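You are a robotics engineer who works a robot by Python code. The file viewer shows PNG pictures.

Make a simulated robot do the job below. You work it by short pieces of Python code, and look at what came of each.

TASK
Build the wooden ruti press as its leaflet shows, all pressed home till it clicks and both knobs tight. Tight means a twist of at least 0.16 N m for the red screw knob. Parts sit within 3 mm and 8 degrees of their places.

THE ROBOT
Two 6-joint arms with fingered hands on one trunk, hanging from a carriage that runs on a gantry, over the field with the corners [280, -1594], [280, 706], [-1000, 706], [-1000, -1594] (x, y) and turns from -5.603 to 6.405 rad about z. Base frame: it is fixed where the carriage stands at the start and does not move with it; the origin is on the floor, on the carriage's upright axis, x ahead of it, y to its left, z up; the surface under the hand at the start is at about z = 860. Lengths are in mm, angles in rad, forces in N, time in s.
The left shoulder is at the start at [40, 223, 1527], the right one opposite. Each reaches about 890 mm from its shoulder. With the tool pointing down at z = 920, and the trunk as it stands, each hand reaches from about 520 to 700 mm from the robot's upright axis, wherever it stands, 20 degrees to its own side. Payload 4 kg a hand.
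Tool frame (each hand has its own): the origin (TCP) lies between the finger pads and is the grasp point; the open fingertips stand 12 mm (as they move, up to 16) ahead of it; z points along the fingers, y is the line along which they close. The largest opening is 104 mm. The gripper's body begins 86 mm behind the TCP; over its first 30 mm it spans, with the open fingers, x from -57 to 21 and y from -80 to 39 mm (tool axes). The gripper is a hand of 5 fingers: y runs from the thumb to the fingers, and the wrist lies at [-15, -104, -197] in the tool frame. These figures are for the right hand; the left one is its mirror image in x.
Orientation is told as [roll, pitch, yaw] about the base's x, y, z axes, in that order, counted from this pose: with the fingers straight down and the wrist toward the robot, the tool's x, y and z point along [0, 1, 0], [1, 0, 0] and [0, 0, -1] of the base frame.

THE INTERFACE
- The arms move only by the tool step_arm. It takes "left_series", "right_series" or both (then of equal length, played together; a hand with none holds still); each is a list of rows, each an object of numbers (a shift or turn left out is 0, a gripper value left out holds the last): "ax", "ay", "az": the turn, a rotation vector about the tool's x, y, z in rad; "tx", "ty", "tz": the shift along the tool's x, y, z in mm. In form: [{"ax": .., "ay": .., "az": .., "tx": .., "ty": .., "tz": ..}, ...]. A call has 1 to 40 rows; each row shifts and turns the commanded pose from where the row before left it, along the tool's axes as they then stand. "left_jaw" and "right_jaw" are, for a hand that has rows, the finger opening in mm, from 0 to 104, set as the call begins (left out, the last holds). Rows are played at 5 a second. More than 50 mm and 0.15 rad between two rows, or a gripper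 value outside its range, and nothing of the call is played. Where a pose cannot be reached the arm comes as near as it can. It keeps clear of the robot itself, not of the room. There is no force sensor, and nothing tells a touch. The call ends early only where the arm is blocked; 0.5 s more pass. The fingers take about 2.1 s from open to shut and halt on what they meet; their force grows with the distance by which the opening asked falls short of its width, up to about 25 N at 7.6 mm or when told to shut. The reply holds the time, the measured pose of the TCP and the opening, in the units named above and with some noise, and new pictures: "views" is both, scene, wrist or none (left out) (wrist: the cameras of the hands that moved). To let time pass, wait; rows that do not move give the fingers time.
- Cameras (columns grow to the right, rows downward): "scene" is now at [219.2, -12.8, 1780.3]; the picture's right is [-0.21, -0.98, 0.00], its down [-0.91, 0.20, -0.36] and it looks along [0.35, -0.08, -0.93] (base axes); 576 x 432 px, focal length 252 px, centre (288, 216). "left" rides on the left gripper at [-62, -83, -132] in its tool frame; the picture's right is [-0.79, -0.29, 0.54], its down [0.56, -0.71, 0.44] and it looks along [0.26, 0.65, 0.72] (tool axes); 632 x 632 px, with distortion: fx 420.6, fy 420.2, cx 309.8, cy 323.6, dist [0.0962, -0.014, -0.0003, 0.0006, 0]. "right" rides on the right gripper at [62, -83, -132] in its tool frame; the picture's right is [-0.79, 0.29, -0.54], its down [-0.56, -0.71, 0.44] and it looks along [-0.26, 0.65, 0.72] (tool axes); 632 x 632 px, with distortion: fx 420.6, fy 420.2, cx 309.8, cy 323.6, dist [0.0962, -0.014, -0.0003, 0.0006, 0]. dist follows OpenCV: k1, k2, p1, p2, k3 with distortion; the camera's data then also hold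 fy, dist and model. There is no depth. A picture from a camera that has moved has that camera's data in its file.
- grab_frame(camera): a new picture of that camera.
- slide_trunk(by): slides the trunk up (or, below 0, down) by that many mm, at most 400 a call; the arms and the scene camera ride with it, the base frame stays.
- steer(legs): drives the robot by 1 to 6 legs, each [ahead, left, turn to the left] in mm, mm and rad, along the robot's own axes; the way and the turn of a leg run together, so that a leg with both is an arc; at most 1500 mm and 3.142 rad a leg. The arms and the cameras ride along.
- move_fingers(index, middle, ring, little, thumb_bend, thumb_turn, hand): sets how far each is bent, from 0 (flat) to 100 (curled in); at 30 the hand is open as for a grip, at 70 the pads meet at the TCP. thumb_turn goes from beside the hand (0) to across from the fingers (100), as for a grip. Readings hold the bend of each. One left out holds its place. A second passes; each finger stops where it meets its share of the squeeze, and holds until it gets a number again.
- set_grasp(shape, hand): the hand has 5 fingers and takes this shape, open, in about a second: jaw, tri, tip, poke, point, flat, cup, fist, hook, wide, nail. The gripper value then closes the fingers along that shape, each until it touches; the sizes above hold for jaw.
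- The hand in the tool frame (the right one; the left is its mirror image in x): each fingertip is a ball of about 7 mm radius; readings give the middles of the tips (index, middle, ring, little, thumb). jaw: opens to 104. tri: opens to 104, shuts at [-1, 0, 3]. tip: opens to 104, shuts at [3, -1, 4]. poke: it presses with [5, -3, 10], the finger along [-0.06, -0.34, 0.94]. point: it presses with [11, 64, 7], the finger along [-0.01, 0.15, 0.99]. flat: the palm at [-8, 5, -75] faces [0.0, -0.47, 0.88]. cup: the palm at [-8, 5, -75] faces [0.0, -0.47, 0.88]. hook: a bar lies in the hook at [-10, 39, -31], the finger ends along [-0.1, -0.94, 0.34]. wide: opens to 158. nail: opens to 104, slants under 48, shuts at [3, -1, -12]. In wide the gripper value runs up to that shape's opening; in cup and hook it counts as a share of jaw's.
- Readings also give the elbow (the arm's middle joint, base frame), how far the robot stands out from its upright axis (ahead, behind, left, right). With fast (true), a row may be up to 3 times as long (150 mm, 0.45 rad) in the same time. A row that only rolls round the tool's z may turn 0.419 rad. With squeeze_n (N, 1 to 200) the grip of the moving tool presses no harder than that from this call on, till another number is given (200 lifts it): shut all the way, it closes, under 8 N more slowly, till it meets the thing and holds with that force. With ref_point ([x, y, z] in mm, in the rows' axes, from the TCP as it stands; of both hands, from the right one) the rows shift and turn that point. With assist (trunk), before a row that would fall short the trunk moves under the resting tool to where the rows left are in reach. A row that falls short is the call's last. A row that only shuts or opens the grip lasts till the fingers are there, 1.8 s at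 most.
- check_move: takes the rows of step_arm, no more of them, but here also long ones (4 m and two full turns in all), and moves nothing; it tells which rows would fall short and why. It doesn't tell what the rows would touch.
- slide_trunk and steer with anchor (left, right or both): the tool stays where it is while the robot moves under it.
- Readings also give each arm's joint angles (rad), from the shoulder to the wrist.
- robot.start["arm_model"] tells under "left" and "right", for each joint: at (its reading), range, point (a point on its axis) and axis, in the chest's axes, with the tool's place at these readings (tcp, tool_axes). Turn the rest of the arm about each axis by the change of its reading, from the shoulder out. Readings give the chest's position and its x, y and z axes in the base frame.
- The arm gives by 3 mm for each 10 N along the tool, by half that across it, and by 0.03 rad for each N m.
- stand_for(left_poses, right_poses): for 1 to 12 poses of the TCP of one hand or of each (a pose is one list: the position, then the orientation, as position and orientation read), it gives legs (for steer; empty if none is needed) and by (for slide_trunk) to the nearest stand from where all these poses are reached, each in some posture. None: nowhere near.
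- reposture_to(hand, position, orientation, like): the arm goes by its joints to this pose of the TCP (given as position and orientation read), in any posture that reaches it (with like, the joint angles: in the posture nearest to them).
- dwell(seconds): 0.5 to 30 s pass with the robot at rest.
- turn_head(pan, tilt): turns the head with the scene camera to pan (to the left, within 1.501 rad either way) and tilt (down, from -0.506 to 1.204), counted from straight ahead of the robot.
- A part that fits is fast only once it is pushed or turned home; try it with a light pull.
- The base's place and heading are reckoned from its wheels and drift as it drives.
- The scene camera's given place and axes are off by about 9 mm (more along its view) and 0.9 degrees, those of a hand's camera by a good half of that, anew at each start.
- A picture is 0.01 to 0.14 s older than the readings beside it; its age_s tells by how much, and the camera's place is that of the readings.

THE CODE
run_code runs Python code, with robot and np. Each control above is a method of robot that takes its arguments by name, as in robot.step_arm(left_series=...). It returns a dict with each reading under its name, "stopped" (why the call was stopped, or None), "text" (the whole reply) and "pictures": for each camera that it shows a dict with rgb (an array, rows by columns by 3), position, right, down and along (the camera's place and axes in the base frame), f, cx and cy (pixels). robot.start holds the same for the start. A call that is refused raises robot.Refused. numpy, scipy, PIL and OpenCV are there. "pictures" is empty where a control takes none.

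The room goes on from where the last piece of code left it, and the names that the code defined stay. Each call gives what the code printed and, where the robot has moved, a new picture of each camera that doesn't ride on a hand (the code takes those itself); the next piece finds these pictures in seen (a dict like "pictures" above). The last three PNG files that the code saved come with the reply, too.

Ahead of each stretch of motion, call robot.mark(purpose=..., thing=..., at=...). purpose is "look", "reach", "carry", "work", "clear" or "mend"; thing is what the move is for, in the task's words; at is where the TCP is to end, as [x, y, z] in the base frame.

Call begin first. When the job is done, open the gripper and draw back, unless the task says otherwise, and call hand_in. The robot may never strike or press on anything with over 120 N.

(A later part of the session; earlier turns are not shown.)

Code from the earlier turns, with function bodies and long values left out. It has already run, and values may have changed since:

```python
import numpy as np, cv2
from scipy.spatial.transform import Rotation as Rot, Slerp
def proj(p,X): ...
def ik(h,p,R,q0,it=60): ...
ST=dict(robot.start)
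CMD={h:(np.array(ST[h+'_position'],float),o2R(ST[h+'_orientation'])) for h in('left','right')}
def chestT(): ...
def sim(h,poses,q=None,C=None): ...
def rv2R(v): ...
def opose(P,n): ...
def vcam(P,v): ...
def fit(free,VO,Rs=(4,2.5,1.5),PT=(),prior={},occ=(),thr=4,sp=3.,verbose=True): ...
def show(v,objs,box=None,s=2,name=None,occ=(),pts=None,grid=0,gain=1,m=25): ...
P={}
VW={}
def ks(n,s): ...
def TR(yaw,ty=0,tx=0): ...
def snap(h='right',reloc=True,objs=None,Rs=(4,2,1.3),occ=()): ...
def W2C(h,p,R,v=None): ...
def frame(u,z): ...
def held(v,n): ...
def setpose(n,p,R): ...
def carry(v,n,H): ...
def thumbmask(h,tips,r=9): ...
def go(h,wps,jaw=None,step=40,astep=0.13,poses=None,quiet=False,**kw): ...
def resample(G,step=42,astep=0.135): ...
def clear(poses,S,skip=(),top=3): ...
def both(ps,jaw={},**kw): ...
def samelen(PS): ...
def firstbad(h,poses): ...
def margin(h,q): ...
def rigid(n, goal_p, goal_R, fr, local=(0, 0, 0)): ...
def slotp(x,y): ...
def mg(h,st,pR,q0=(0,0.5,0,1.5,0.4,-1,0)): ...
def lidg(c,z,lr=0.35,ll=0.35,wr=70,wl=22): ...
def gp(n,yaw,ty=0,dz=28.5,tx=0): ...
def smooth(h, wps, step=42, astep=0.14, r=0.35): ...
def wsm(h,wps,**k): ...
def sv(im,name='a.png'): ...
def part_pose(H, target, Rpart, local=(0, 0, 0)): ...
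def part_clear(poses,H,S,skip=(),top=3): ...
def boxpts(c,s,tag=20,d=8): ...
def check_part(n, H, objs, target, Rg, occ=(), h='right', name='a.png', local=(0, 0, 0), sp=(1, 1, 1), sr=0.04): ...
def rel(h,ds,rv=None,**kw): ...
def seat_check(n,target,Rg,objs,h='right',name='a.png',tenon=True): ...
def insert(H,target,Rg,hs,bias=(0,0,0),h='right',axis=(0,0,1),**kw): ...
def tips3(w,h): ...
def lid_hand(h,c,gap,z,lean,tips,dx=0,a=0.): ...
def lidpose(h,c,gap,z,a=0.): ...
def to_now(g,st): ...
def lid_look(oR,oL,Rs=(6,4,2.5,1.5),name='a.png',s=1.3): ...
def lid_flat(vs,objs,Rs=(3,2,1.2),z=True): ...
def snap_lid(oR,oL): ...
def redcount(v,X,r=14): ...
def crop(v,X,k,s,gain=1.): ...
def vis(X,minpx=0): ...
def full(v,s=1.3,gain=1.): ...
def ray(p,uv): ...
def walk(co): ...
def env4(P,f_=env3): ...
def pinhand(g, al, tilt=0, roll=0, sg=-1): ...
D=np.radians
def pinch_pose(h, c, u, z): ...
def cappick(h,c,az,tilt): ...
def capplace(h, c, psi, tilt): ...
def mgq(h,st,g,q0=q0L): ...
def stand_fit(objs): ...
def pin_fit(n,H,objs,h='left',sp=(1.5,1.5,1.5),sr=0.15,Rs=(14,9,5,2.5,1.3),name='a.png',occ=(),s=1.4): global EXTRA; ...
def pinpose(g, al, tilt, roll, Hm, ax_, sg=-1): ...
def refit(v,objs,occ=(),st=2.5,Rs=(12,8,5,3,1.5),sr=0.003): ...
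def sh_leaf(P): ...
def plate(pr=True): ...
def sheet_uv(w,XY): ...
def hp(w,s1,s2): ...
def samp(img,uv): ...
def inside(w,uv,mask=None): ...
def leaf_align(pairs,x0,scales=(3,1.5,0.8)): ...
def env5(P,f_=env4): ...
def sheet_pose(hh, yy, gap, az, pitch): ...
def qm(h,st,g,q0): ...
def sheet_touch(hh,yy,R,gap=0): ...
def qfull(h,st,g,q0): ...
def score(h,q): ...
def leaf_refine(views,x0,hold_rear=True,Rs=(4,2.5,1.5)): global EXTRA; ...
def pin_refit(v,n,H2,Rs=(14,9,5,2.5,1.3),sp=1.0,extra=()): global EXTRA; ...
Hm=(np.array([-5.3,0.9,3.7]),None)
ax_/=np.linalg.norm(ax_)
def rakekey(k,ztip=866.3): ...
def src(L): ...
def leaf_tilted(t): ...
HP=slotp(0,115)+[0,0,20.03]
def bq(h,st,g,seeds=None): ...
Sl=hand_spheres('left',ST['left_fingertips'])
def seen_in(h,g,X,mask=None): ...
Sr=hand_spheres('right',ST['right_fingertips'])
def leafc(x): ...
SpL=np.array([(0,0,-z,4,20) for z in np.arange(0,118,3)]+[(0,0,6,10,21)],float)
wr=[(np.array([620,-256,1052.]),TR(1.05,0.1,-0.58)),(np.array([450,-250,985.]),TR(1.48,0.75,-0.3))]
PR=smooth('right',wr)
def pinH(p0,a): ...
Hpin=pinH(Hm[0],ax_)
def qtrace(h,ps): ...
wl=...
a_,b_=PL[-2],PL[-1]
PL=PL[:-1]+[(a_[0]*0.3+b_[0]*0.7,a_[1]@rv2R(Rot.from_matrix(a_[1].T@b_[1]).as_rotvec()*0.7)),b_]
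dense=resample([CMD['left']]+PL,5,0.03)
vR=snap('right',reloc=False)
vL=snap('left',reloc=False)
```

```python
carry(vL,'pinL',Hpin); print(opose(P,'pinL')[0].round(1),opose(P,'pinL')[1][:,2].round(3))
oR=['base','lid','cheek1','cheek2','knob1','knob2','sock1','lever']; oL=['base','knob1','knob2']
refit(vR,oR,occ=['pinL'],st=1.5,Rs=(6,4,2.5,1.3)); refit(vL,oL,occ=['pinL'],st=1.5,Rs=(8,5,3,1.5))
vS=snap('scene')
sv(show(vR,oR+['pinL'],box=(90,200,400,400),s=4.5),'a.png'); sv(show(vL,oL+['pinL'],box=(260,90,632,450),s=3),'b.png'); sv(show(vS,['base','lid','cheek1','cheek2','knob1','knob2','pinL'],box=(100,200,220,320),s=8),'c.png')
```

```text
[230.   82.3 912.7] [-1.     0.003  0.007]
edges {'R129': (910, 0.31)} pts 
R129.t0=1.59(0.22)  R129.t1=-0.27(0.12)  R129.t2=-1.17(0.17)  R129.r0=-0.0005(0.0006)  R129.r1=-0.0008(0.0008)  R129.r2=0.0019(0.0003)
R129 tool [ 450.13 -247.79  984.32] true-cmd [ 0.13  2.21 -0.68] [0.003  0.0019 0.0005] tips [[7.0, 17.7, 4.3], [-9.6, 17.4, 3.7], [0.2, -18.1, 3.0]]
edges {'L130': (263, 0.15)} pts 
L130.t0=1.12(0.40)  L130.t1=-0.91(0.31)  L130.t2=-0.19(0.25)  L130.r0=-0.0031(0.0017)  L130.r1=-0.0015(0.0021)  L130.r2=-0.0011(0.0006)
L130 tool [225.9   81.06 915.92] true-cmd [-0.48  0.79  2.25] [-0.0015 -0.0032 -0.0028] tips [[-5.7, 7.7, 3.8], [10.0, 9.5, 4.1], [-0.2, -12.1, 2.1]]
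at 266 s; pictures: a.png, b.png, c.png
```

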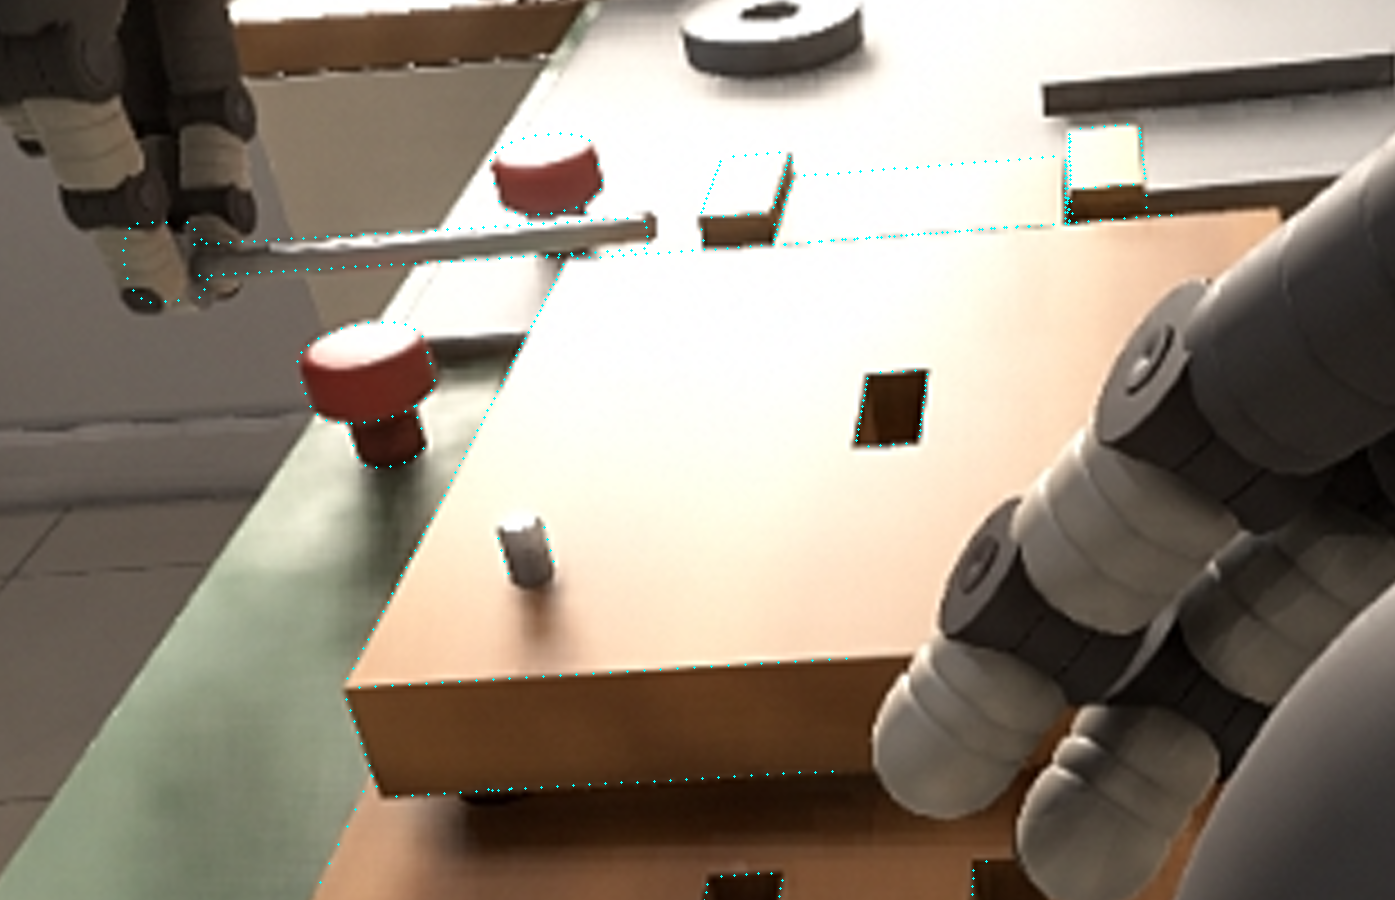

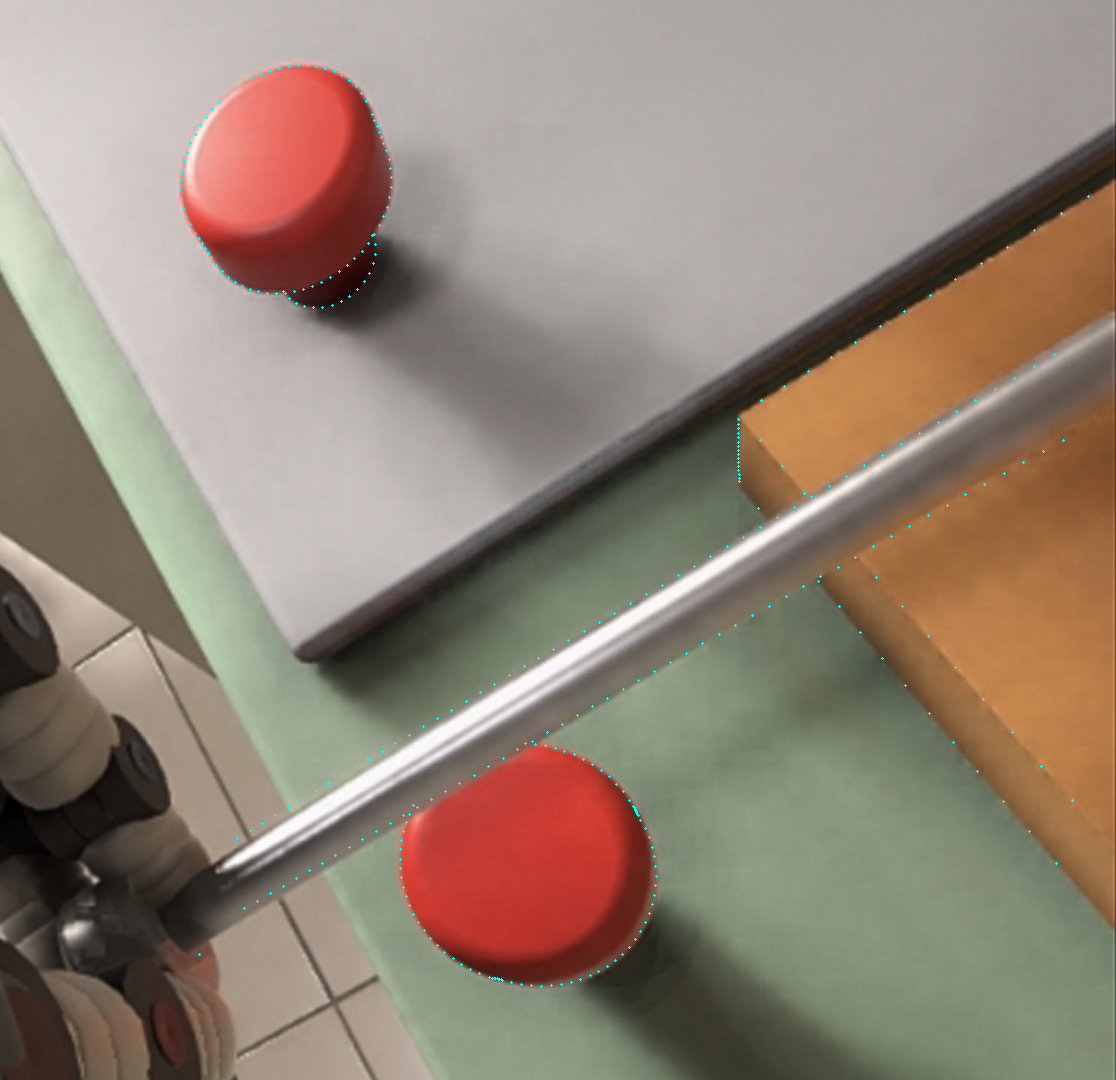

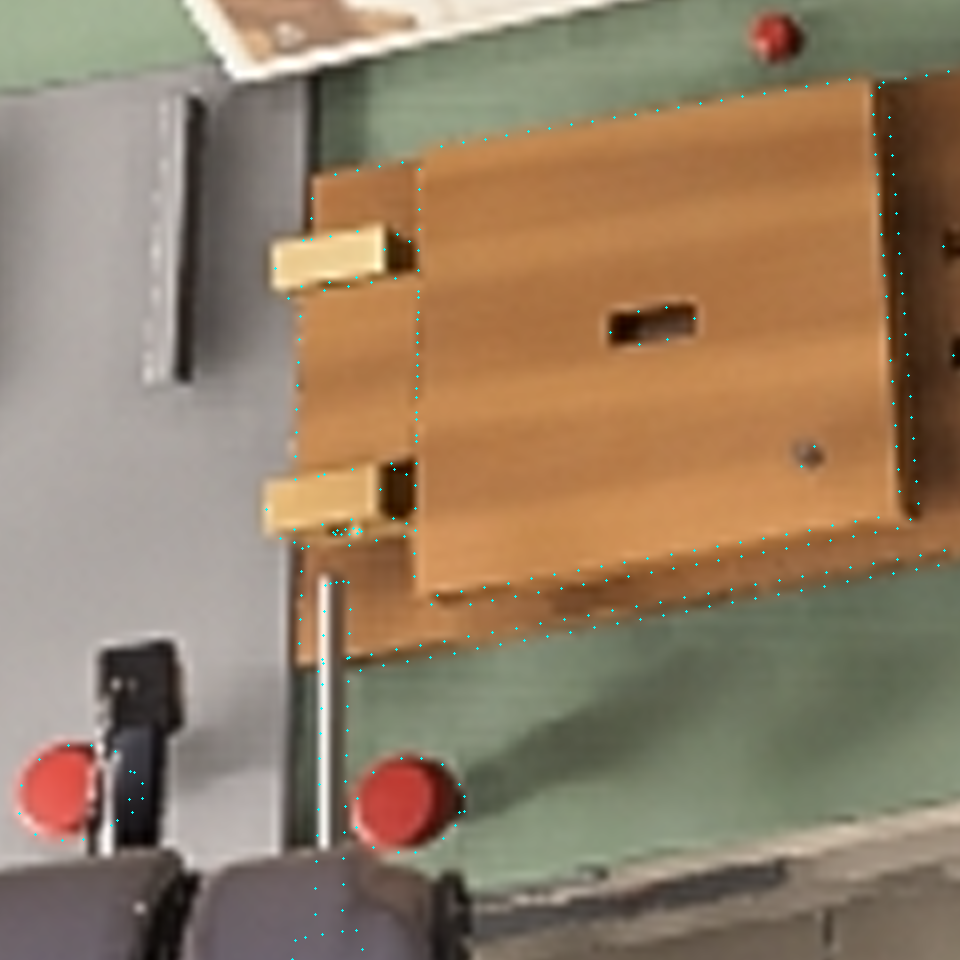

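```python
def pin2(n,H,vL,vR,occ=(),Rs=(6,4,2.5,1.5),sp=1.0):
    carry(vL,n,H); m0=VW[vL]['mask']; VW[vL]['mask']=thumbmask('left',VW[vL]['tips'])
    try: fit(ks(n,'x y z rx ry'),{vL:[n],vR:[n]},Rs=Rs,sp=1.5,occ=occ,prior={n+'.'+k:(P[n+'.'+k],sp) for k in 'xyz'})
    finally: VW[vL]['mask']=m0
    H2=held(vL,n); p,R=opose(P,n); L_=P['iL' if n=='pinL' else 'iS']
    print('in hand',H2[0].round(2),H2[1][:,2].round(4),'| head',p.round(2),'tip',(p-R[:,2]*L_).round(2),'dir',(-R[:,2]).round(4)); return H2
H2=pin2('pinL',Hpin,vL,vR,occ=['lid','cheek2'])
sv(np.vstack([show(vR,['pinL','cheek2'],box=(115,225,275,275),s=9),show(vR,[],box=(115,225,275,275),s=9)]),'a.png'); sv(show(vL,['pinL'],box=(260,170,632,440),s=3.6),'b.png')
```

```text
edges {'L130': (179, 0.48), 'R129': (148, 0.44)} pts 
pinL.x=231.60(0.12)  pinL.y=81.16(0.10)  pinL.z=912.14(0.23)  pinL.rx=0.0153(0.0025)  pinL.ry=-1.5590(0.0038)
in hand [-5.54  1.1   3.85] [ 0.9984  0.0048 -0.0565] | head [231.6   81.16 912.14] tip [348.81  82.31 910.76] dir [ 0.9999  0.0098 -0.0118]
at 266 s; pictures: a.png, b.png
```

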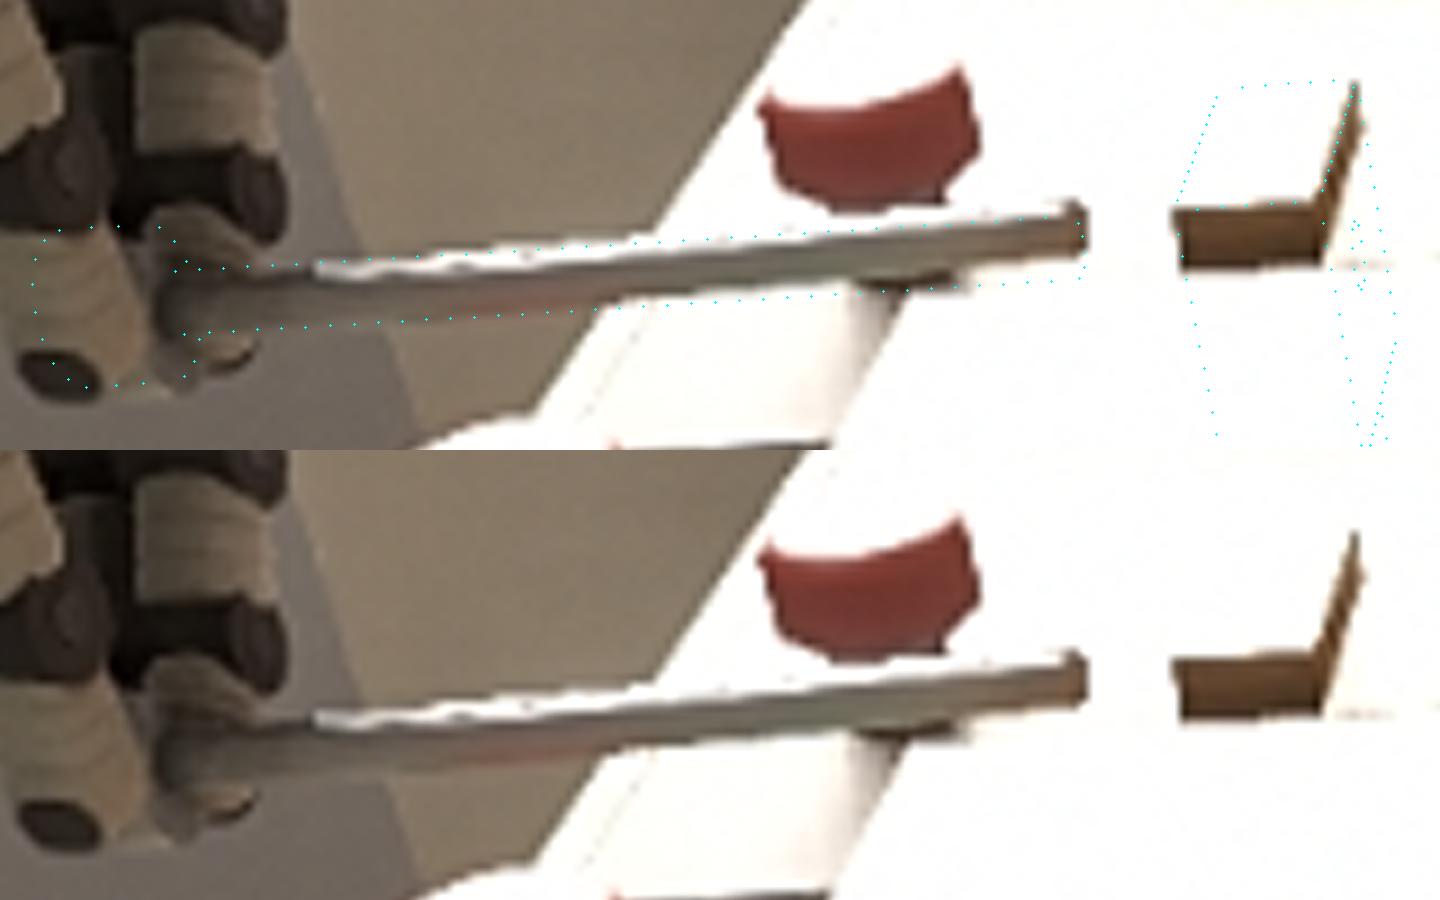

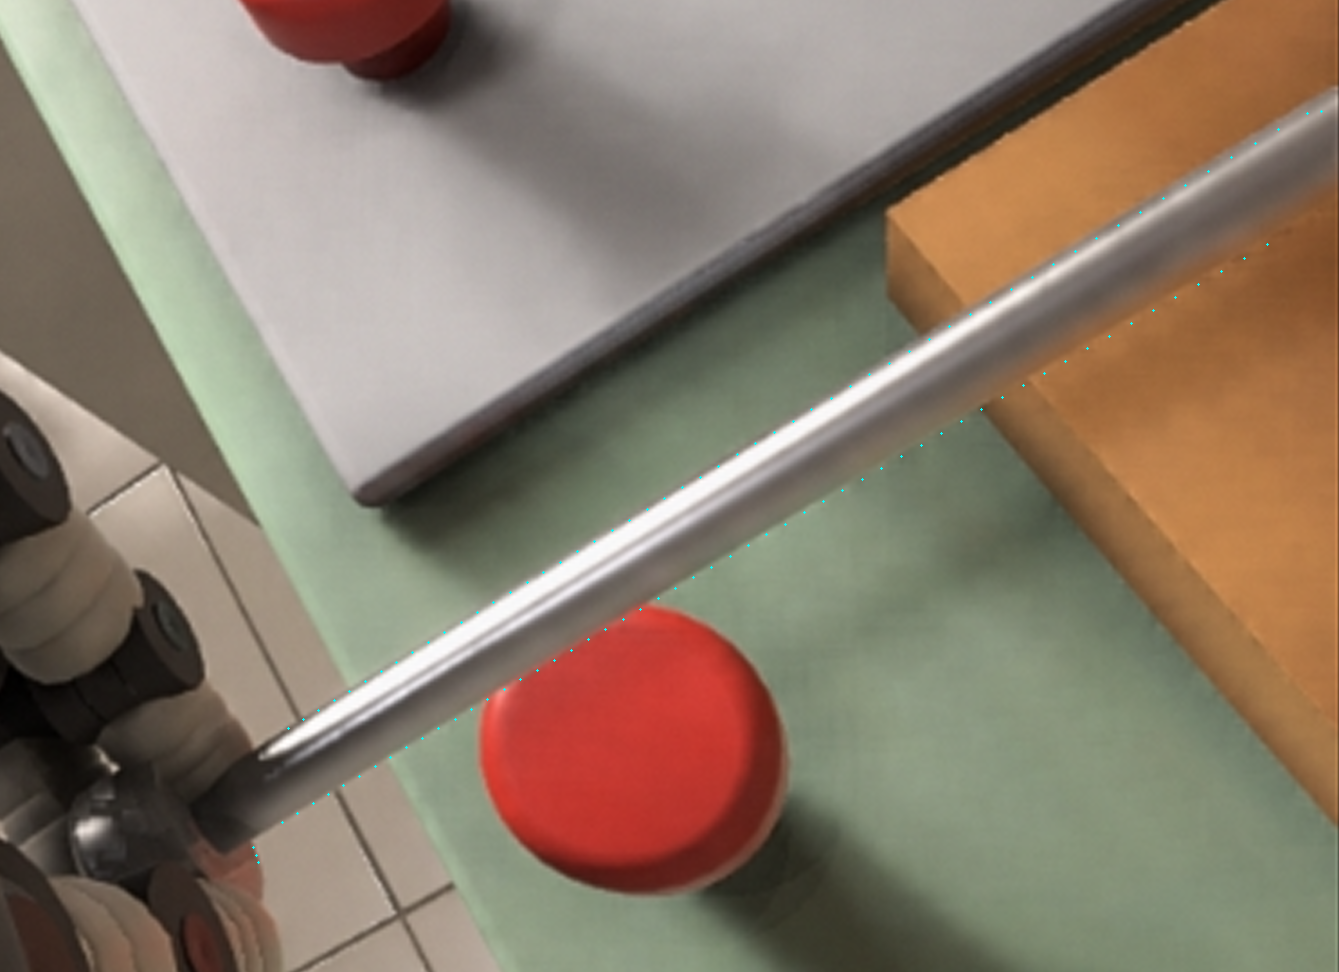

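```python
from scipy.ndimage import map_coordinates
def unroll(v,p,d,s0,s1,w=8,k=10):
    # picture of the plane through the line p+s*d that faces the camera; k px per mm
    c=vcam(P,v); n=np.cross(d,c['position']-p); n/=np.linalg.norm(n)
    if n[2]+n[1]<0: n=-n
    ss=np.arange(s0,s1,1/k); ts=np.arange(w,-w-1e-6,-1/k); X=p+ss[None,:,None]*d+ts[:,None,None]*n
    uv=proj(c,X.reshape(-1,3)); im=VW[v]['pic']['rgb'].astype(float)
    o=np.stack([map_coordinates(im[...,i],[uv[:,1],uv[:,0]],order=3,mode='constant') for i in range(3)],1).reshape(len(ts),len(ss),3)
    return np.clip(o,0,255),n
def unrollim(v,p,d,s0,s1,w=8,k=10,lines=(-3.97,3.97)):
    o,n=unroll(v,p,d,s0,s1,w,k); o=o.astype(np.uint8).copy()
    for t in lines: o[int(round((w-t)*k)),::6]=(0,255,255)
    for s in np.arange(np.ceil(s0/10)*10,s1,10): cv2.putText(o,str(int(s)),(int((s-s0)*k),12),0,0.4,(255,0,255),1)
    return o,n
p,R=opose(P,'pinL'); d=-R[:,2]; tip=p+d*117.23+[0,0.3,2.4]; d=(tip-p)/np.linalg.norm(tip-p)
a,nR=unrollim(vR,p,d,-12,130,9,10); b,nL=unrollim(vL,p,d,-12,130,9,10); c_,nS=unrollim(vS,p,d,-12,130,9,10); print(nR.round(2),nL.round(2),nS.round(2))
sv(np.vstack([a,b,c_]))
```

```text
[-0.01  0.38  0.93] [-0.01  0.96  0.26] [-0.02  0.88  0.47]
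at 266 s; pictures: a.png
```

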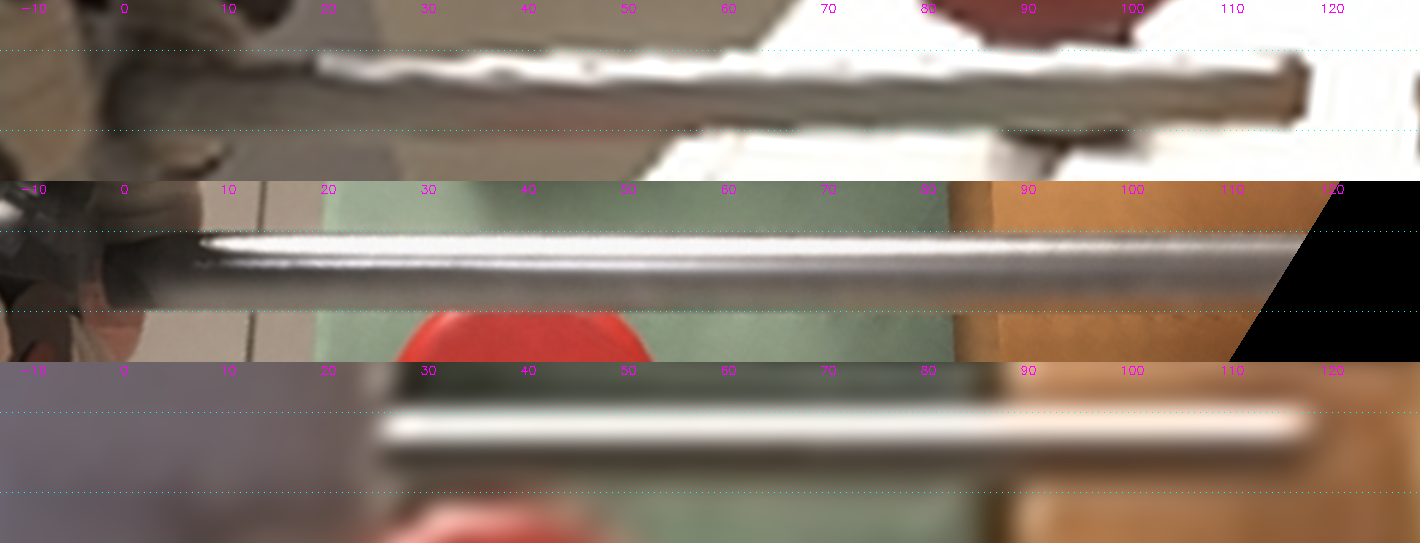

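```python
def nudge(n,vA,vB,oA,oB,nA,nB,p,d,L_):
    M=np.array([nA,nB,d]); h_=p+np.linalg.solve(M,[oA[0],oB[0],0]); t_=p+d*L_+np.linalg.solve(M,[oA[1],oB[1],0]); d2_=(t_-h_)/np.linalg.norm(t_-h_)
    setpose(n,*pinH(h_,-d2_)); print('head',h_.round(2),'tip',t_.round(2),'dir',d2_.round(4)); return h_,d2_
p,d=nudge('pinL',vR,vL,(-1.3,0.28),(-0.1,0.0),nR,nL,p,d,117.23)
ex=np.array([1.,0,0]); e1=slotp(-45,115-19.73)+[0,0,35.88]; pl_,Rl_=opose(P,'lid'); e2=pl_+Rl_@np.array([-45,84.8,0])
o,n1=unroll(vR,e1,ex,-20,110,12,10); cR=vcam(P,vR)['position']
t2=((e2-cR)*np.linalg.norm(e1-cR)/((e2-cR)@(e1-cR)/np.linalg.norm(e1-cR))+cR-e1)@n1; print('lid edge at',t2)
a,_=unrollim(vR,e1,ex,-20,110,12,10,lines=(0,t2))
for s0,s1 in((-6,6),(84,96)):
    pr=o[:,int((s0+20)*10):int((s1+20)*10)].mean((1,2)); lo=pr.min(); hi=pr.max(); i=np.where(pr<(lo+hi)/2)[0]; print(s0,12-i[0]/10,12-i[-1]/10,'centre off',12-(i[0]+i[-1])/20-t2/2)
b,_=unrollim(vR,p,d,-20,110,9,10); c_,_=unrollim(vL,p,d,-20,110,9,10)
sv(np.vstack([a,b,c_])); H2=held(vL,'pinL'); print(H2[0].round(2),H2[1][:,2].round(4))
```

```text
head [231.61  81.48 910.61] tip [348.81  82.52 913.5 ] dir [0.9997 0.0089 0.0247]
lid edge at -7.635039340229615
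-6 -0.09999999999999964 -7.600000000000001 centre off -0.032480329885192116
84 -0.1999999999999993 -8.0 centre off -0.2824803298851939
[-5.49  1.86  5.22] [ 0.9996  0.0165 -0.0219]
at 266 s; pictures: a.png
```

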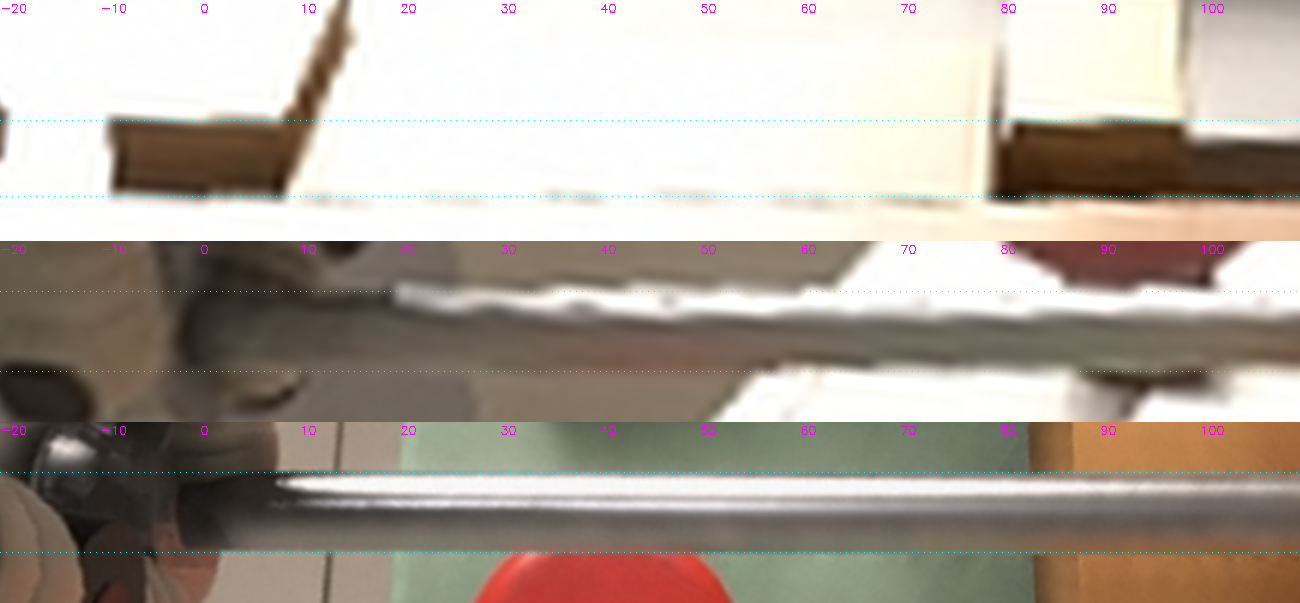

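```python
p,d=nudge('pinL',vR,vL,(0.35,0.15),(0.0,0.0),nR,nL,p,d,117.23); Hpin=held(vL,'pinL')
UX=opose(P,'base')[1][:,0].copy()
def pin_goal(s_tip,H,axis_p,L_,roll=0.3,off=(0,0,0),ux=None):
    # tool pose with the pin on the hole's axis, its tip s_tip from the base's middle
    ux=UX if ux is None else ux
    al=np.pi/2+np.arctan2(ux[1],ux[0]); g=np.array(axis_p)+ux*(s_tip-L_-6)+off
    return pinpose(g,al,0,roll,H,H[1][:,2])
g=pin_goal(-58,Hpin,HP,117.23); print(g[0].round(2), (g[0]+g[1]@Hpin[0]).round(2), (g[1]@Hpin[1][:,2]).round(4))
gc=W2C('left',*g); g0=CMD['left']
mid=(g0[0]+(gc[0]-g0[0])*[0.45,0.8,0.8],g0[1]@rv2R(Rot.from_matrix(g0[1].T@gc[1]).as_rotvec()*0.8))
r=go('left',None,poses=[mid,gc])
vL=snap('left',reloc=False); carry(vL,'pinL',Hpin); refit(vL,['base','knob1','knob2','cheek2'],occ=['pinL'],st=1.5,Rs=(8,5,3,1.5)); carry(vL,'pinL',Hpin)
vR=snap('right',reloc=False); refit(vR,oR,occ=['pinL'],st=1.5,Rs=(6,4,2.5,1.3))
p,R=opose(P,'pinL'); d=-R[:,2]; print(p.round(2),(p+d*117.23).round(2))
a,nR=unrollim(vR,p,d,-12,130,9,10); b,nL=unrollim(vL,p,d,-12,130,9,10)
sv(np.vstack([a,b])); sv(show(vL,['base','knob1','knob2','cheek2','pinL'],box=(260,60,632,450),s=3),'b.png')
```

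```text
head [231.6   81.36 911.03] tip [348.79  82.47 913.68] dir [0.9997 0.0094 0.0226]
[239.61  81.47 912.35] [245.19  81.7  907.34] [-1.     0.002  0.   ]
left pos [238.9  80.6 911. ] ori [-0.018  0.302  1.589] d [-1.2 -0.1  0.9] da [-0.003 -0.002  0.001] w 5.1 t 267.0 chest [-58.6, -307.4, 1380.2]
L132 tool [238.01  82.77 910.47] true-cmd [-2.09  2.08  0.36] [-0.0029 -0.0038 -0.0007] tips [[-5.7, 7.7, 3.8], [10.0, 9.5, 4.1], [-0.2, -12.1, 2.1]]
edges {'L132': (330, 0.22)} pts 
L132.t0=1.54(0.39)  L132.t1=-0.95(0.23)  L132.t2=1.17(0.19)  L132.r0=-0.0009(0.0014)  L132.r1=-0.0027(0.0021)  L132.r2=0.0002(0.0006)
L132 tool [239.93  81.67 911.44] true-cmd [-0.16  0.98  1.33] [-0.0039 -0.0065 -0.0005] tips [[-5.7, 7.7, 3.8], [10.0, 9.5, 4.1], [-0.2, -12.1, 2.1]]
R133 tool [ 448.91 -247.55  985.42] true-cmd [-1.09  2.45  0.42] [ 0.0024  0.0015 -0.0021] tips [[7.0, 17.7, 4.3], [-9.6, 17.4, 3.7], [0.2, -18.1, 3.0]]
edges {'R133': (865, 0.26)} pts 
R133.t0=1.69(0.23)  R133.t1=-0.42(0.12)  R133.t2=-0.92(0.17)  R133.r0=-0.0007(0.0006)  R133.r1=-0.0017(0.0008)  R133.r2=0.0018(0.0003)
R133 tool [ 450.59 -248.07  984.39] true-cmd [ 0.59  1.93 -0.61] [ 0.0017 -0.0003 -0.0004] tips [[7.0, 17.7, 4.3], [-9.6, 17.4, 3.7], [0.2, -18.1, 3.0]]
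[245.53  81.89 906.44] [362.76  81.92 906.83]
at 267 s; pictures: scene, a.png, b.png
```

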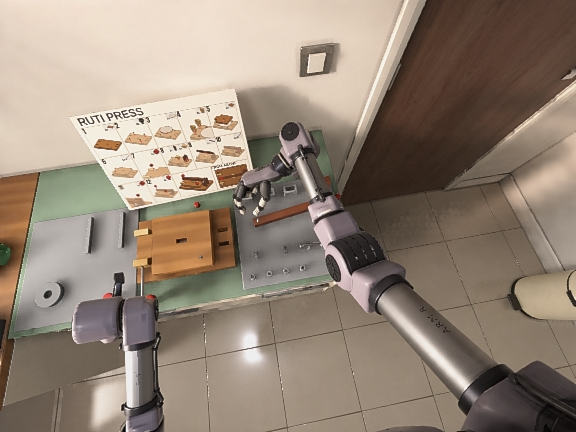

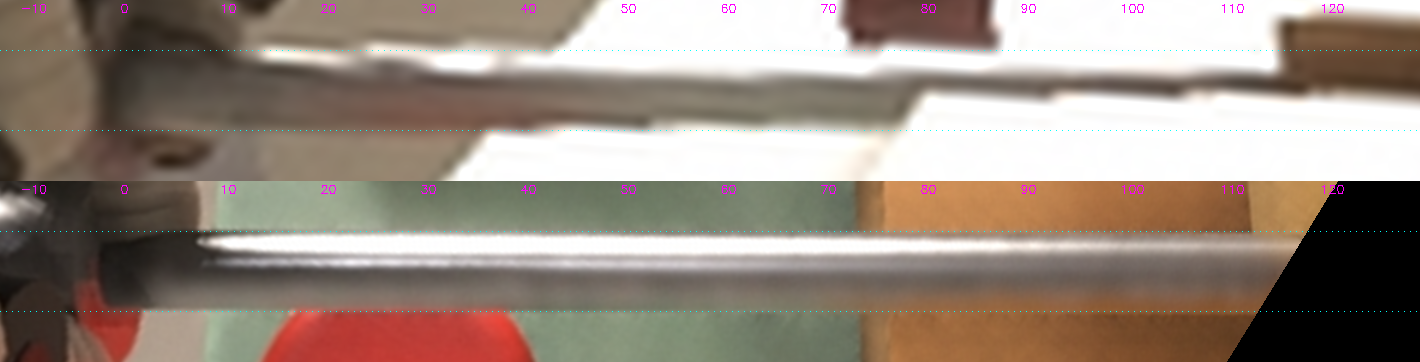

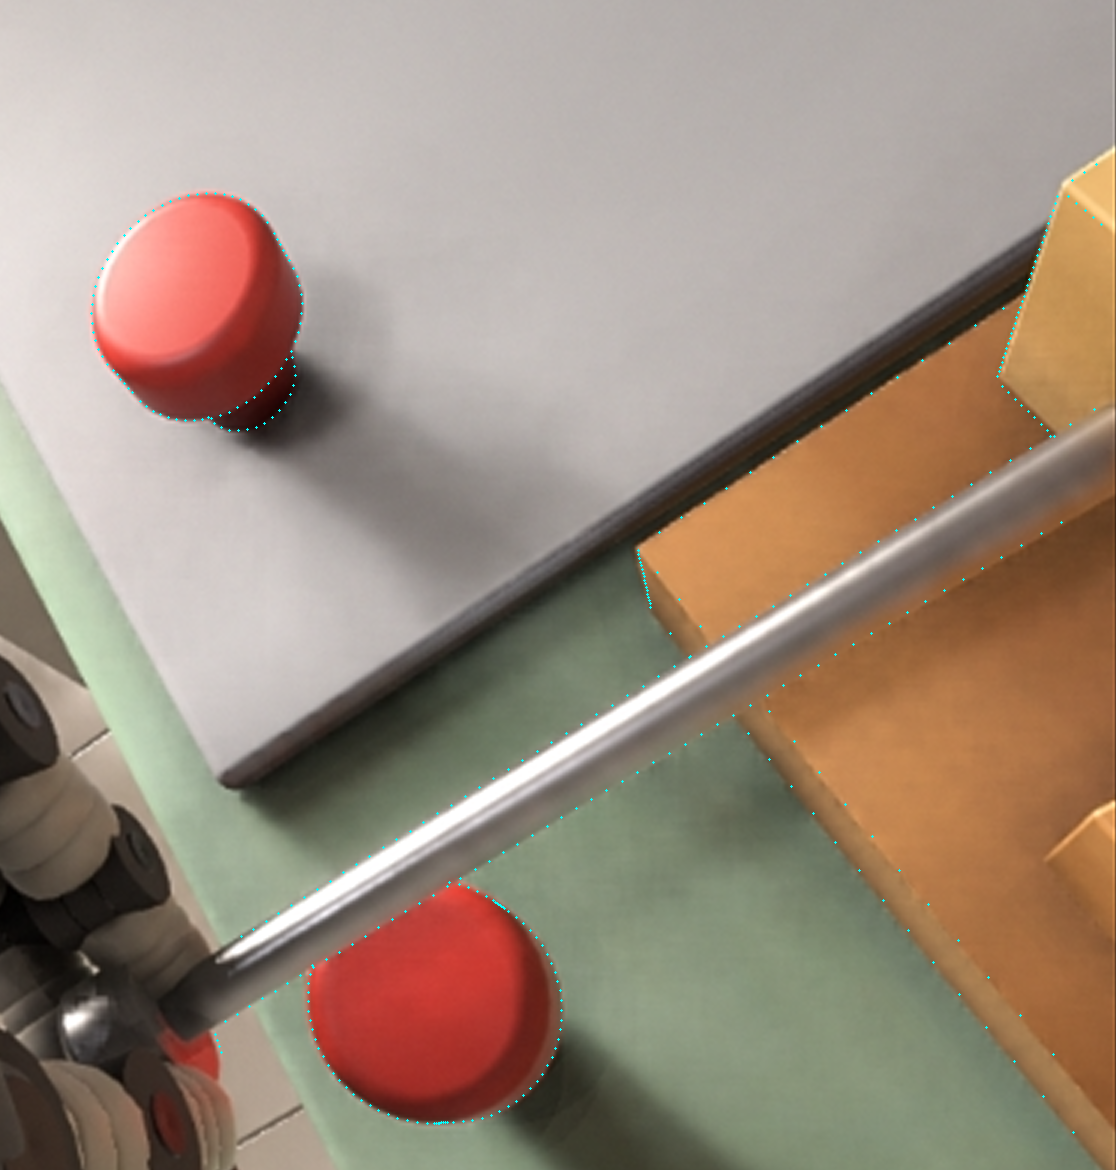

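```python
g0=CMD['left']; tip0=362.76
robot.mark(purpose='work',thing='long pin into the cheeks',at=[float(v) for v in g0[0]+[104,0,0]])
Hp0=Hpin
r=go('left',None,poses=[(g0[0]+UX*s+np.array([0,-0.1,0.25]),g0[1]) for s in(2,4,6,7.6)])
def pincheck(objs,n='pinL',H=None,L_=117.23,box=(260,60,632,450)):
    global vL
    H=Hpin if H is None else H
    vL=snap('left',reloc=False); carry(vL,n,H); refit(vL,objs,occ=[n],st=1.5,Rs=(6,4,2.5,1.5)); carry(vL,n,H)
    p,R=opose(P,n); d=-R[:,2]; print('model head',p.round(2),'tip',(p+d*L_).round(2))
    b,nL=unrollim(vL,p,d,-20,122,12,10); sv(b,'a.png'); sv(show(vL,objs+[n],box=box,s=3),'b.png')
pincheck(['base','knob1','knob2','cheek2','lid'])
```

```text
left pos [246.4  81.  910.5] ori [-0.02   0.302  1.589] d [-1.3  0.4  0.1] da [-0.003 -0.004  0.002] w 5.1 t 268.1 chest [-58.5, -307.5, 1380.2]
L134 tool [247.06  81.94 911.86] true-cmd [-0.63  1.37  1.51] [-0.0011 -0.0068 -0.0007] tips [[-5.7, 7.7, 3.8], [10.0, 9.5, 4.1], [-0.2, -12.1, 2.1]]
edges {'L134': (413, 0.2)} pts 
L134.t0=1.46(0.29)  L134.t1=-0.21(0.17)  L134.t2=0.51(0.12)  L134.r0=-0.0022(0.0010)  L134.r1=0.0027(0.0016)  L134.r2=0.0003(0.0005)
L134 tool [248.11  81.39 912.44] true-cmd [0.42 0.82 2.08] [-0.0033 -0.0041 -0.0004] tips [[-5.7, 7.7, 3.8], [10.0, 9.5, 4.1], [-0.2, -12.1, 2.1]]
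model head [253.7   81.62 907.43] tip [370.93  81.66 907.54]
at 268 s; pictures: scene, a.png, b.png
```

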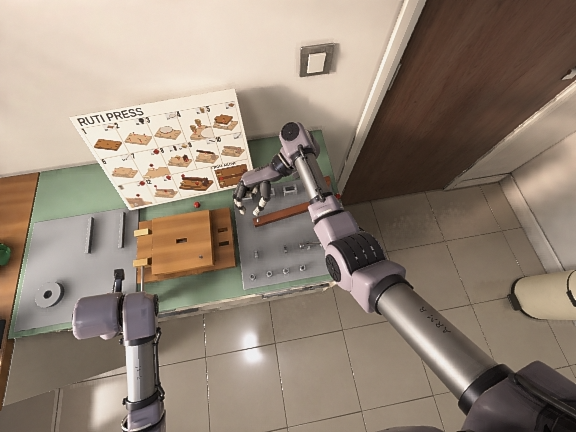

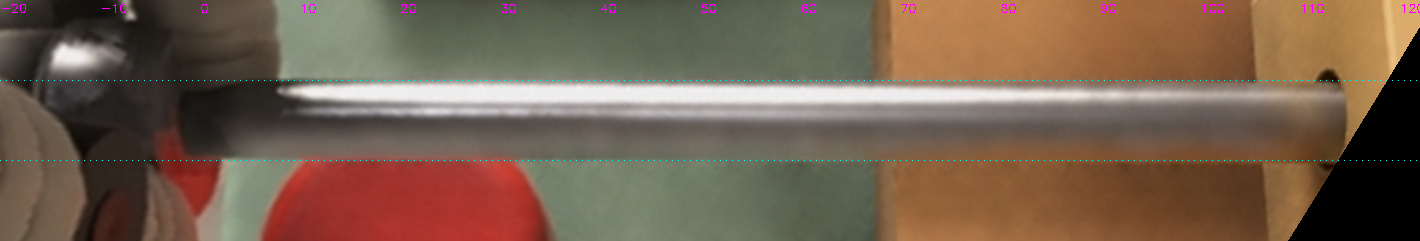

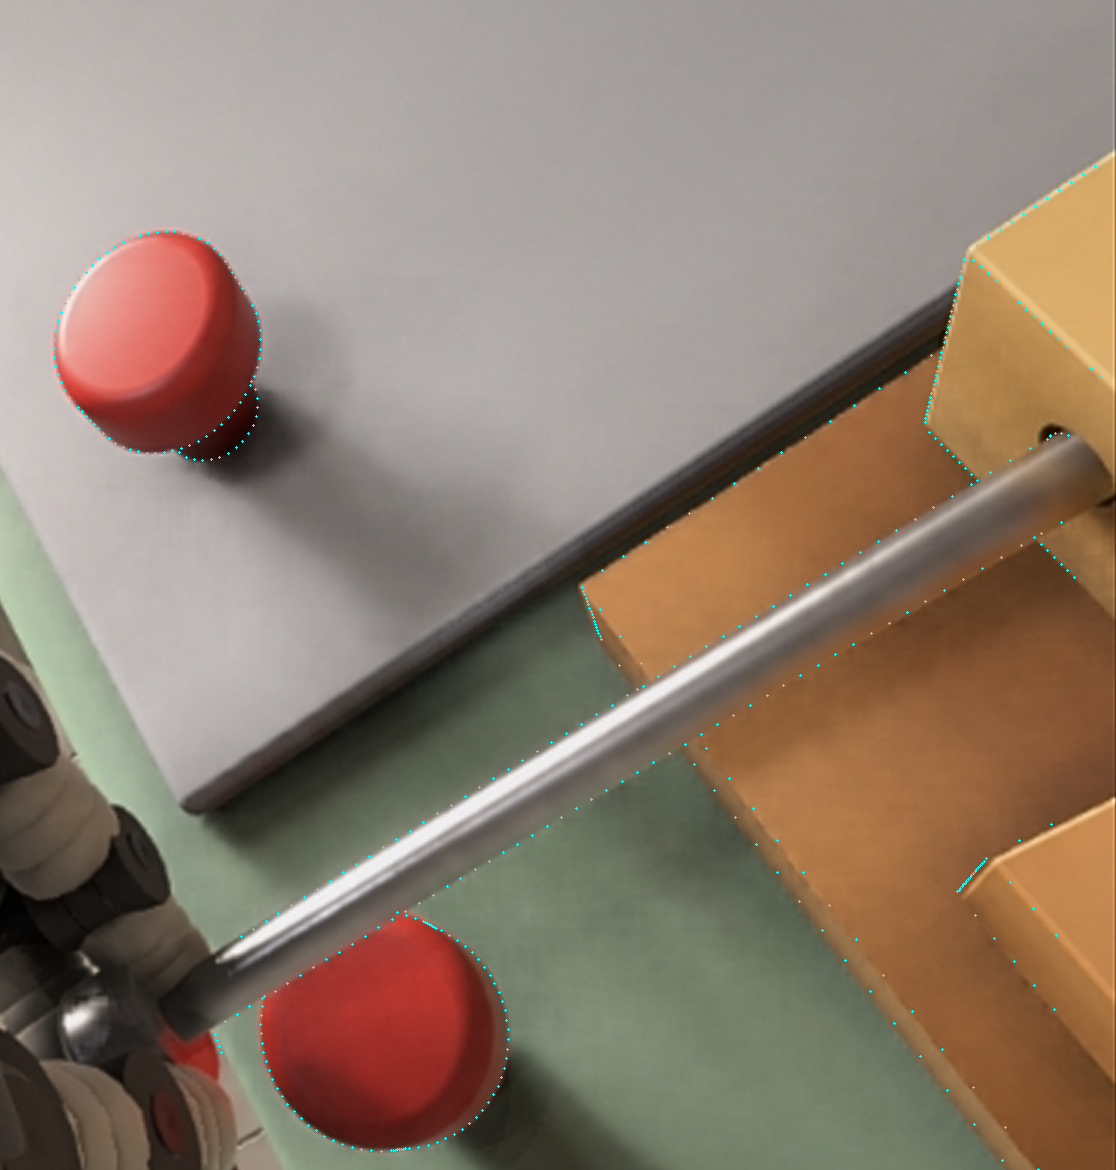

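```python
g0=CMD['left']
r=go('left',None,poses=[(g0[0]+UX*s+np.array([0,0.25,0.0]),g0[1]) for s in(5,10,13,15,17,20,24)])
pincheck(['base','knob1','knob2','cheek2'])
l0=[P[k] for k in ks('lid','x y z a rx ry')]
fit(ks('lid','x y'),{vL:['lid']},Rs=(4,2.5,1.5),occ=['pinL','cheek2']); sv(show(vL,['base','cheek2','lid','pinL'],box=(260,60,632,450),s=3),'b.png')
```

```text
left pos [271.1  80.9 911.6] ori [-0.018  0.302  1.589] d [-0.6  0.1  1.2] da [-0.003 -0.002  0.001] w 5.1 t 269.7 chest [-58.5, -307.5, 1380.2]
L135 tool [270.97  83.82 911.13] true-cmd [-0.73  3.05  0.78] [-0.0025 -0.0046 -0.0014] tips [[-5.7, 7.7, 3.8], [10.0, 9.5, 4.1], [-0.2, -12.1, 2.1]]
edges {'L135': (498, 0.38)} pts 
L135.t0=0.91(0.24)  L135.t1=-1.93(0.16)  L135.t2=0.45(0.13)  L135.r0=0.0032(0.0010)  L135.r1=0.0002(0.0014)  L135.r2=0.0026(0.0005)
L135 tool [271.73  82.2  911.72] true-cmd [0.04 1.43 1.37] [ 0.0006 -0.0044  0.0011] tips [[-5.7, 7.7, 3.8], [10.0, 9.5, 4.1], [-0.2, -12.1, 2.1]]
model head [277.32  82.46 906.72] tip [394.55  82.68 906.86]
edges {'L135': (57, 0.28)} pts 
lid.x=419.46(0.05)  lid.y=-34.41(0.05)
at 270 s; pictures: scene, a.png, b.png
```

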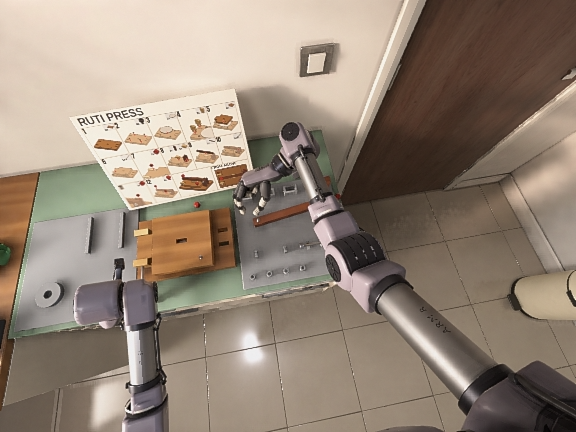

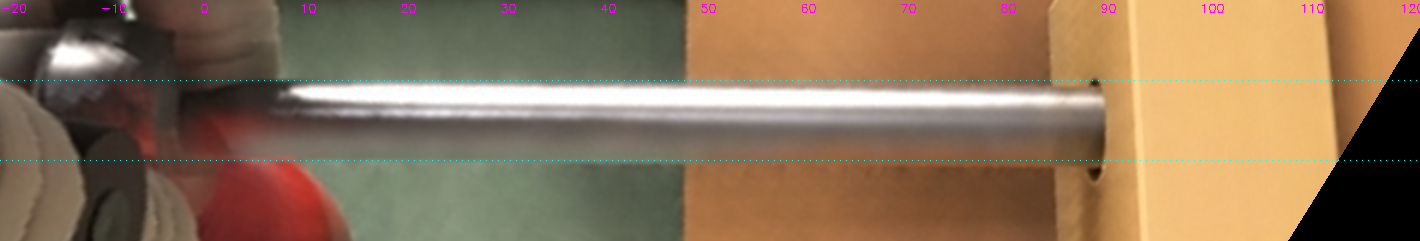

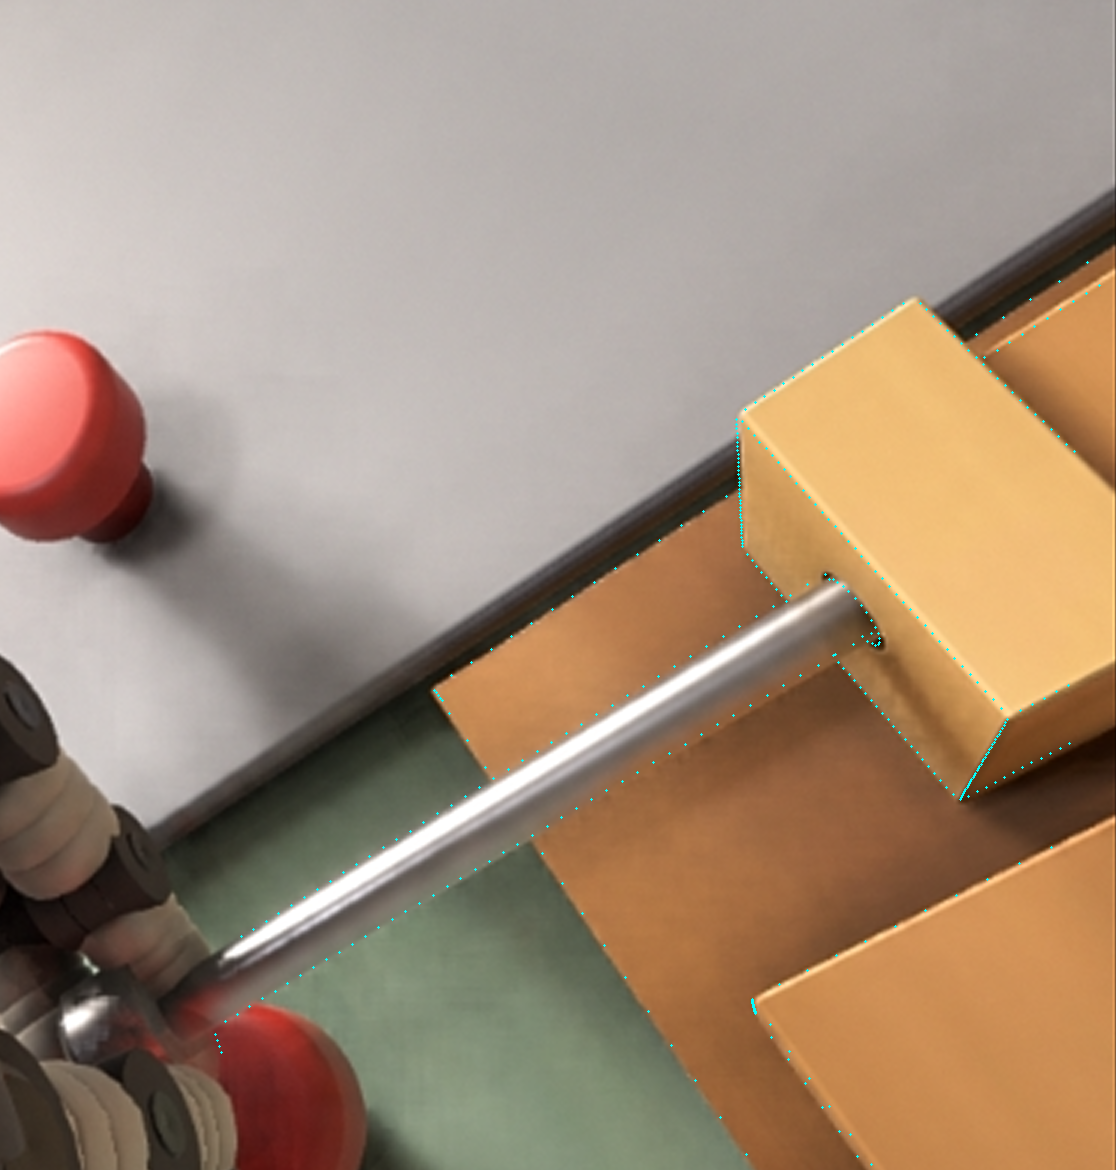

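```python
g0=CMD['left']
r=go('left',None,poses=[(g0[0]+UX*s+np.array([0,-0.7,0.3]),g0[1]) for s in(8,20,34,47,56,60,62.5,65,68)])
pincheck(['base','cheek2','cheek1'])
fit(ks('lid','x y a'),{vL:['lid']},Rs=(4,2.5,1.5),occ=['pinL','cheek2','cheek1']); sv(show(vL,['base','cheek1','cheek2','lid','pinL'],box=(260,60,632,520),s=2.6),'b.png')
vR=snap('right',reloc=False); sv(show(vR,oR,box=(90,150,420,480),s=3.6),'c.png')
```

```text
left pos [339.9  80.1 910.6] ori [-0.02   0.302  1.589] d [ 0.2  0.2 -0.1] da [-0.003 -0.004  0.002] w 5.0 t 271.9 chest [-58.5, -307.4, 1380.2]
L136 tool [340.57  82.86 910.36] true-cmd [ 0.88  2.93 -0.29] [-0.002  -0.0062 -0.0008] tips [[-5.7, 7.7, 3.8], [10.0, 9.5, 4.1], [-0.2, -12.1, 2.1]]
edges {'L136': (467, 0.34)} pts 
L136.t0=0.64(0.24)  L136.t1=-1.73(0.24)  L136.t2=-0.07(0.11)  L136.r0=0.0051(0.0016)  L136.r1=-0.0003(0.0015)  L136.r2=0.0016(0.0007)
L136 tool [341.18  81.77 910.48] true-cmd [ 1.49  1.84 -0.17] [ 0.0031 -0.0064  0.0008] tips [[-5.7, 7.7, 3.8], [10.0, 9.5, 4.1], [-0.2, -12.1, 2.1]]
model head [346.78  82.04 905.49] tip [464.01  82.23 905.87]
edges {'L136': (205, 0.3)} pts 
lid.x=420.21(0.10)  lid.y=-33.92(0.03)  lid.a=-0.0021(0.0009)
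R137 tool [ 449.15 -247.55  985.62] true-cmd [-0.85  2.45  0.62] [ 0.0024  0.0012 -0.0022] tips [[7.0, 17.7, 4.3], [-9.6, 17.4, 3.7], [0.2, -18.1, 3.0]]
at 272 s; pictures: scene, a.png, b.png, c.png
```

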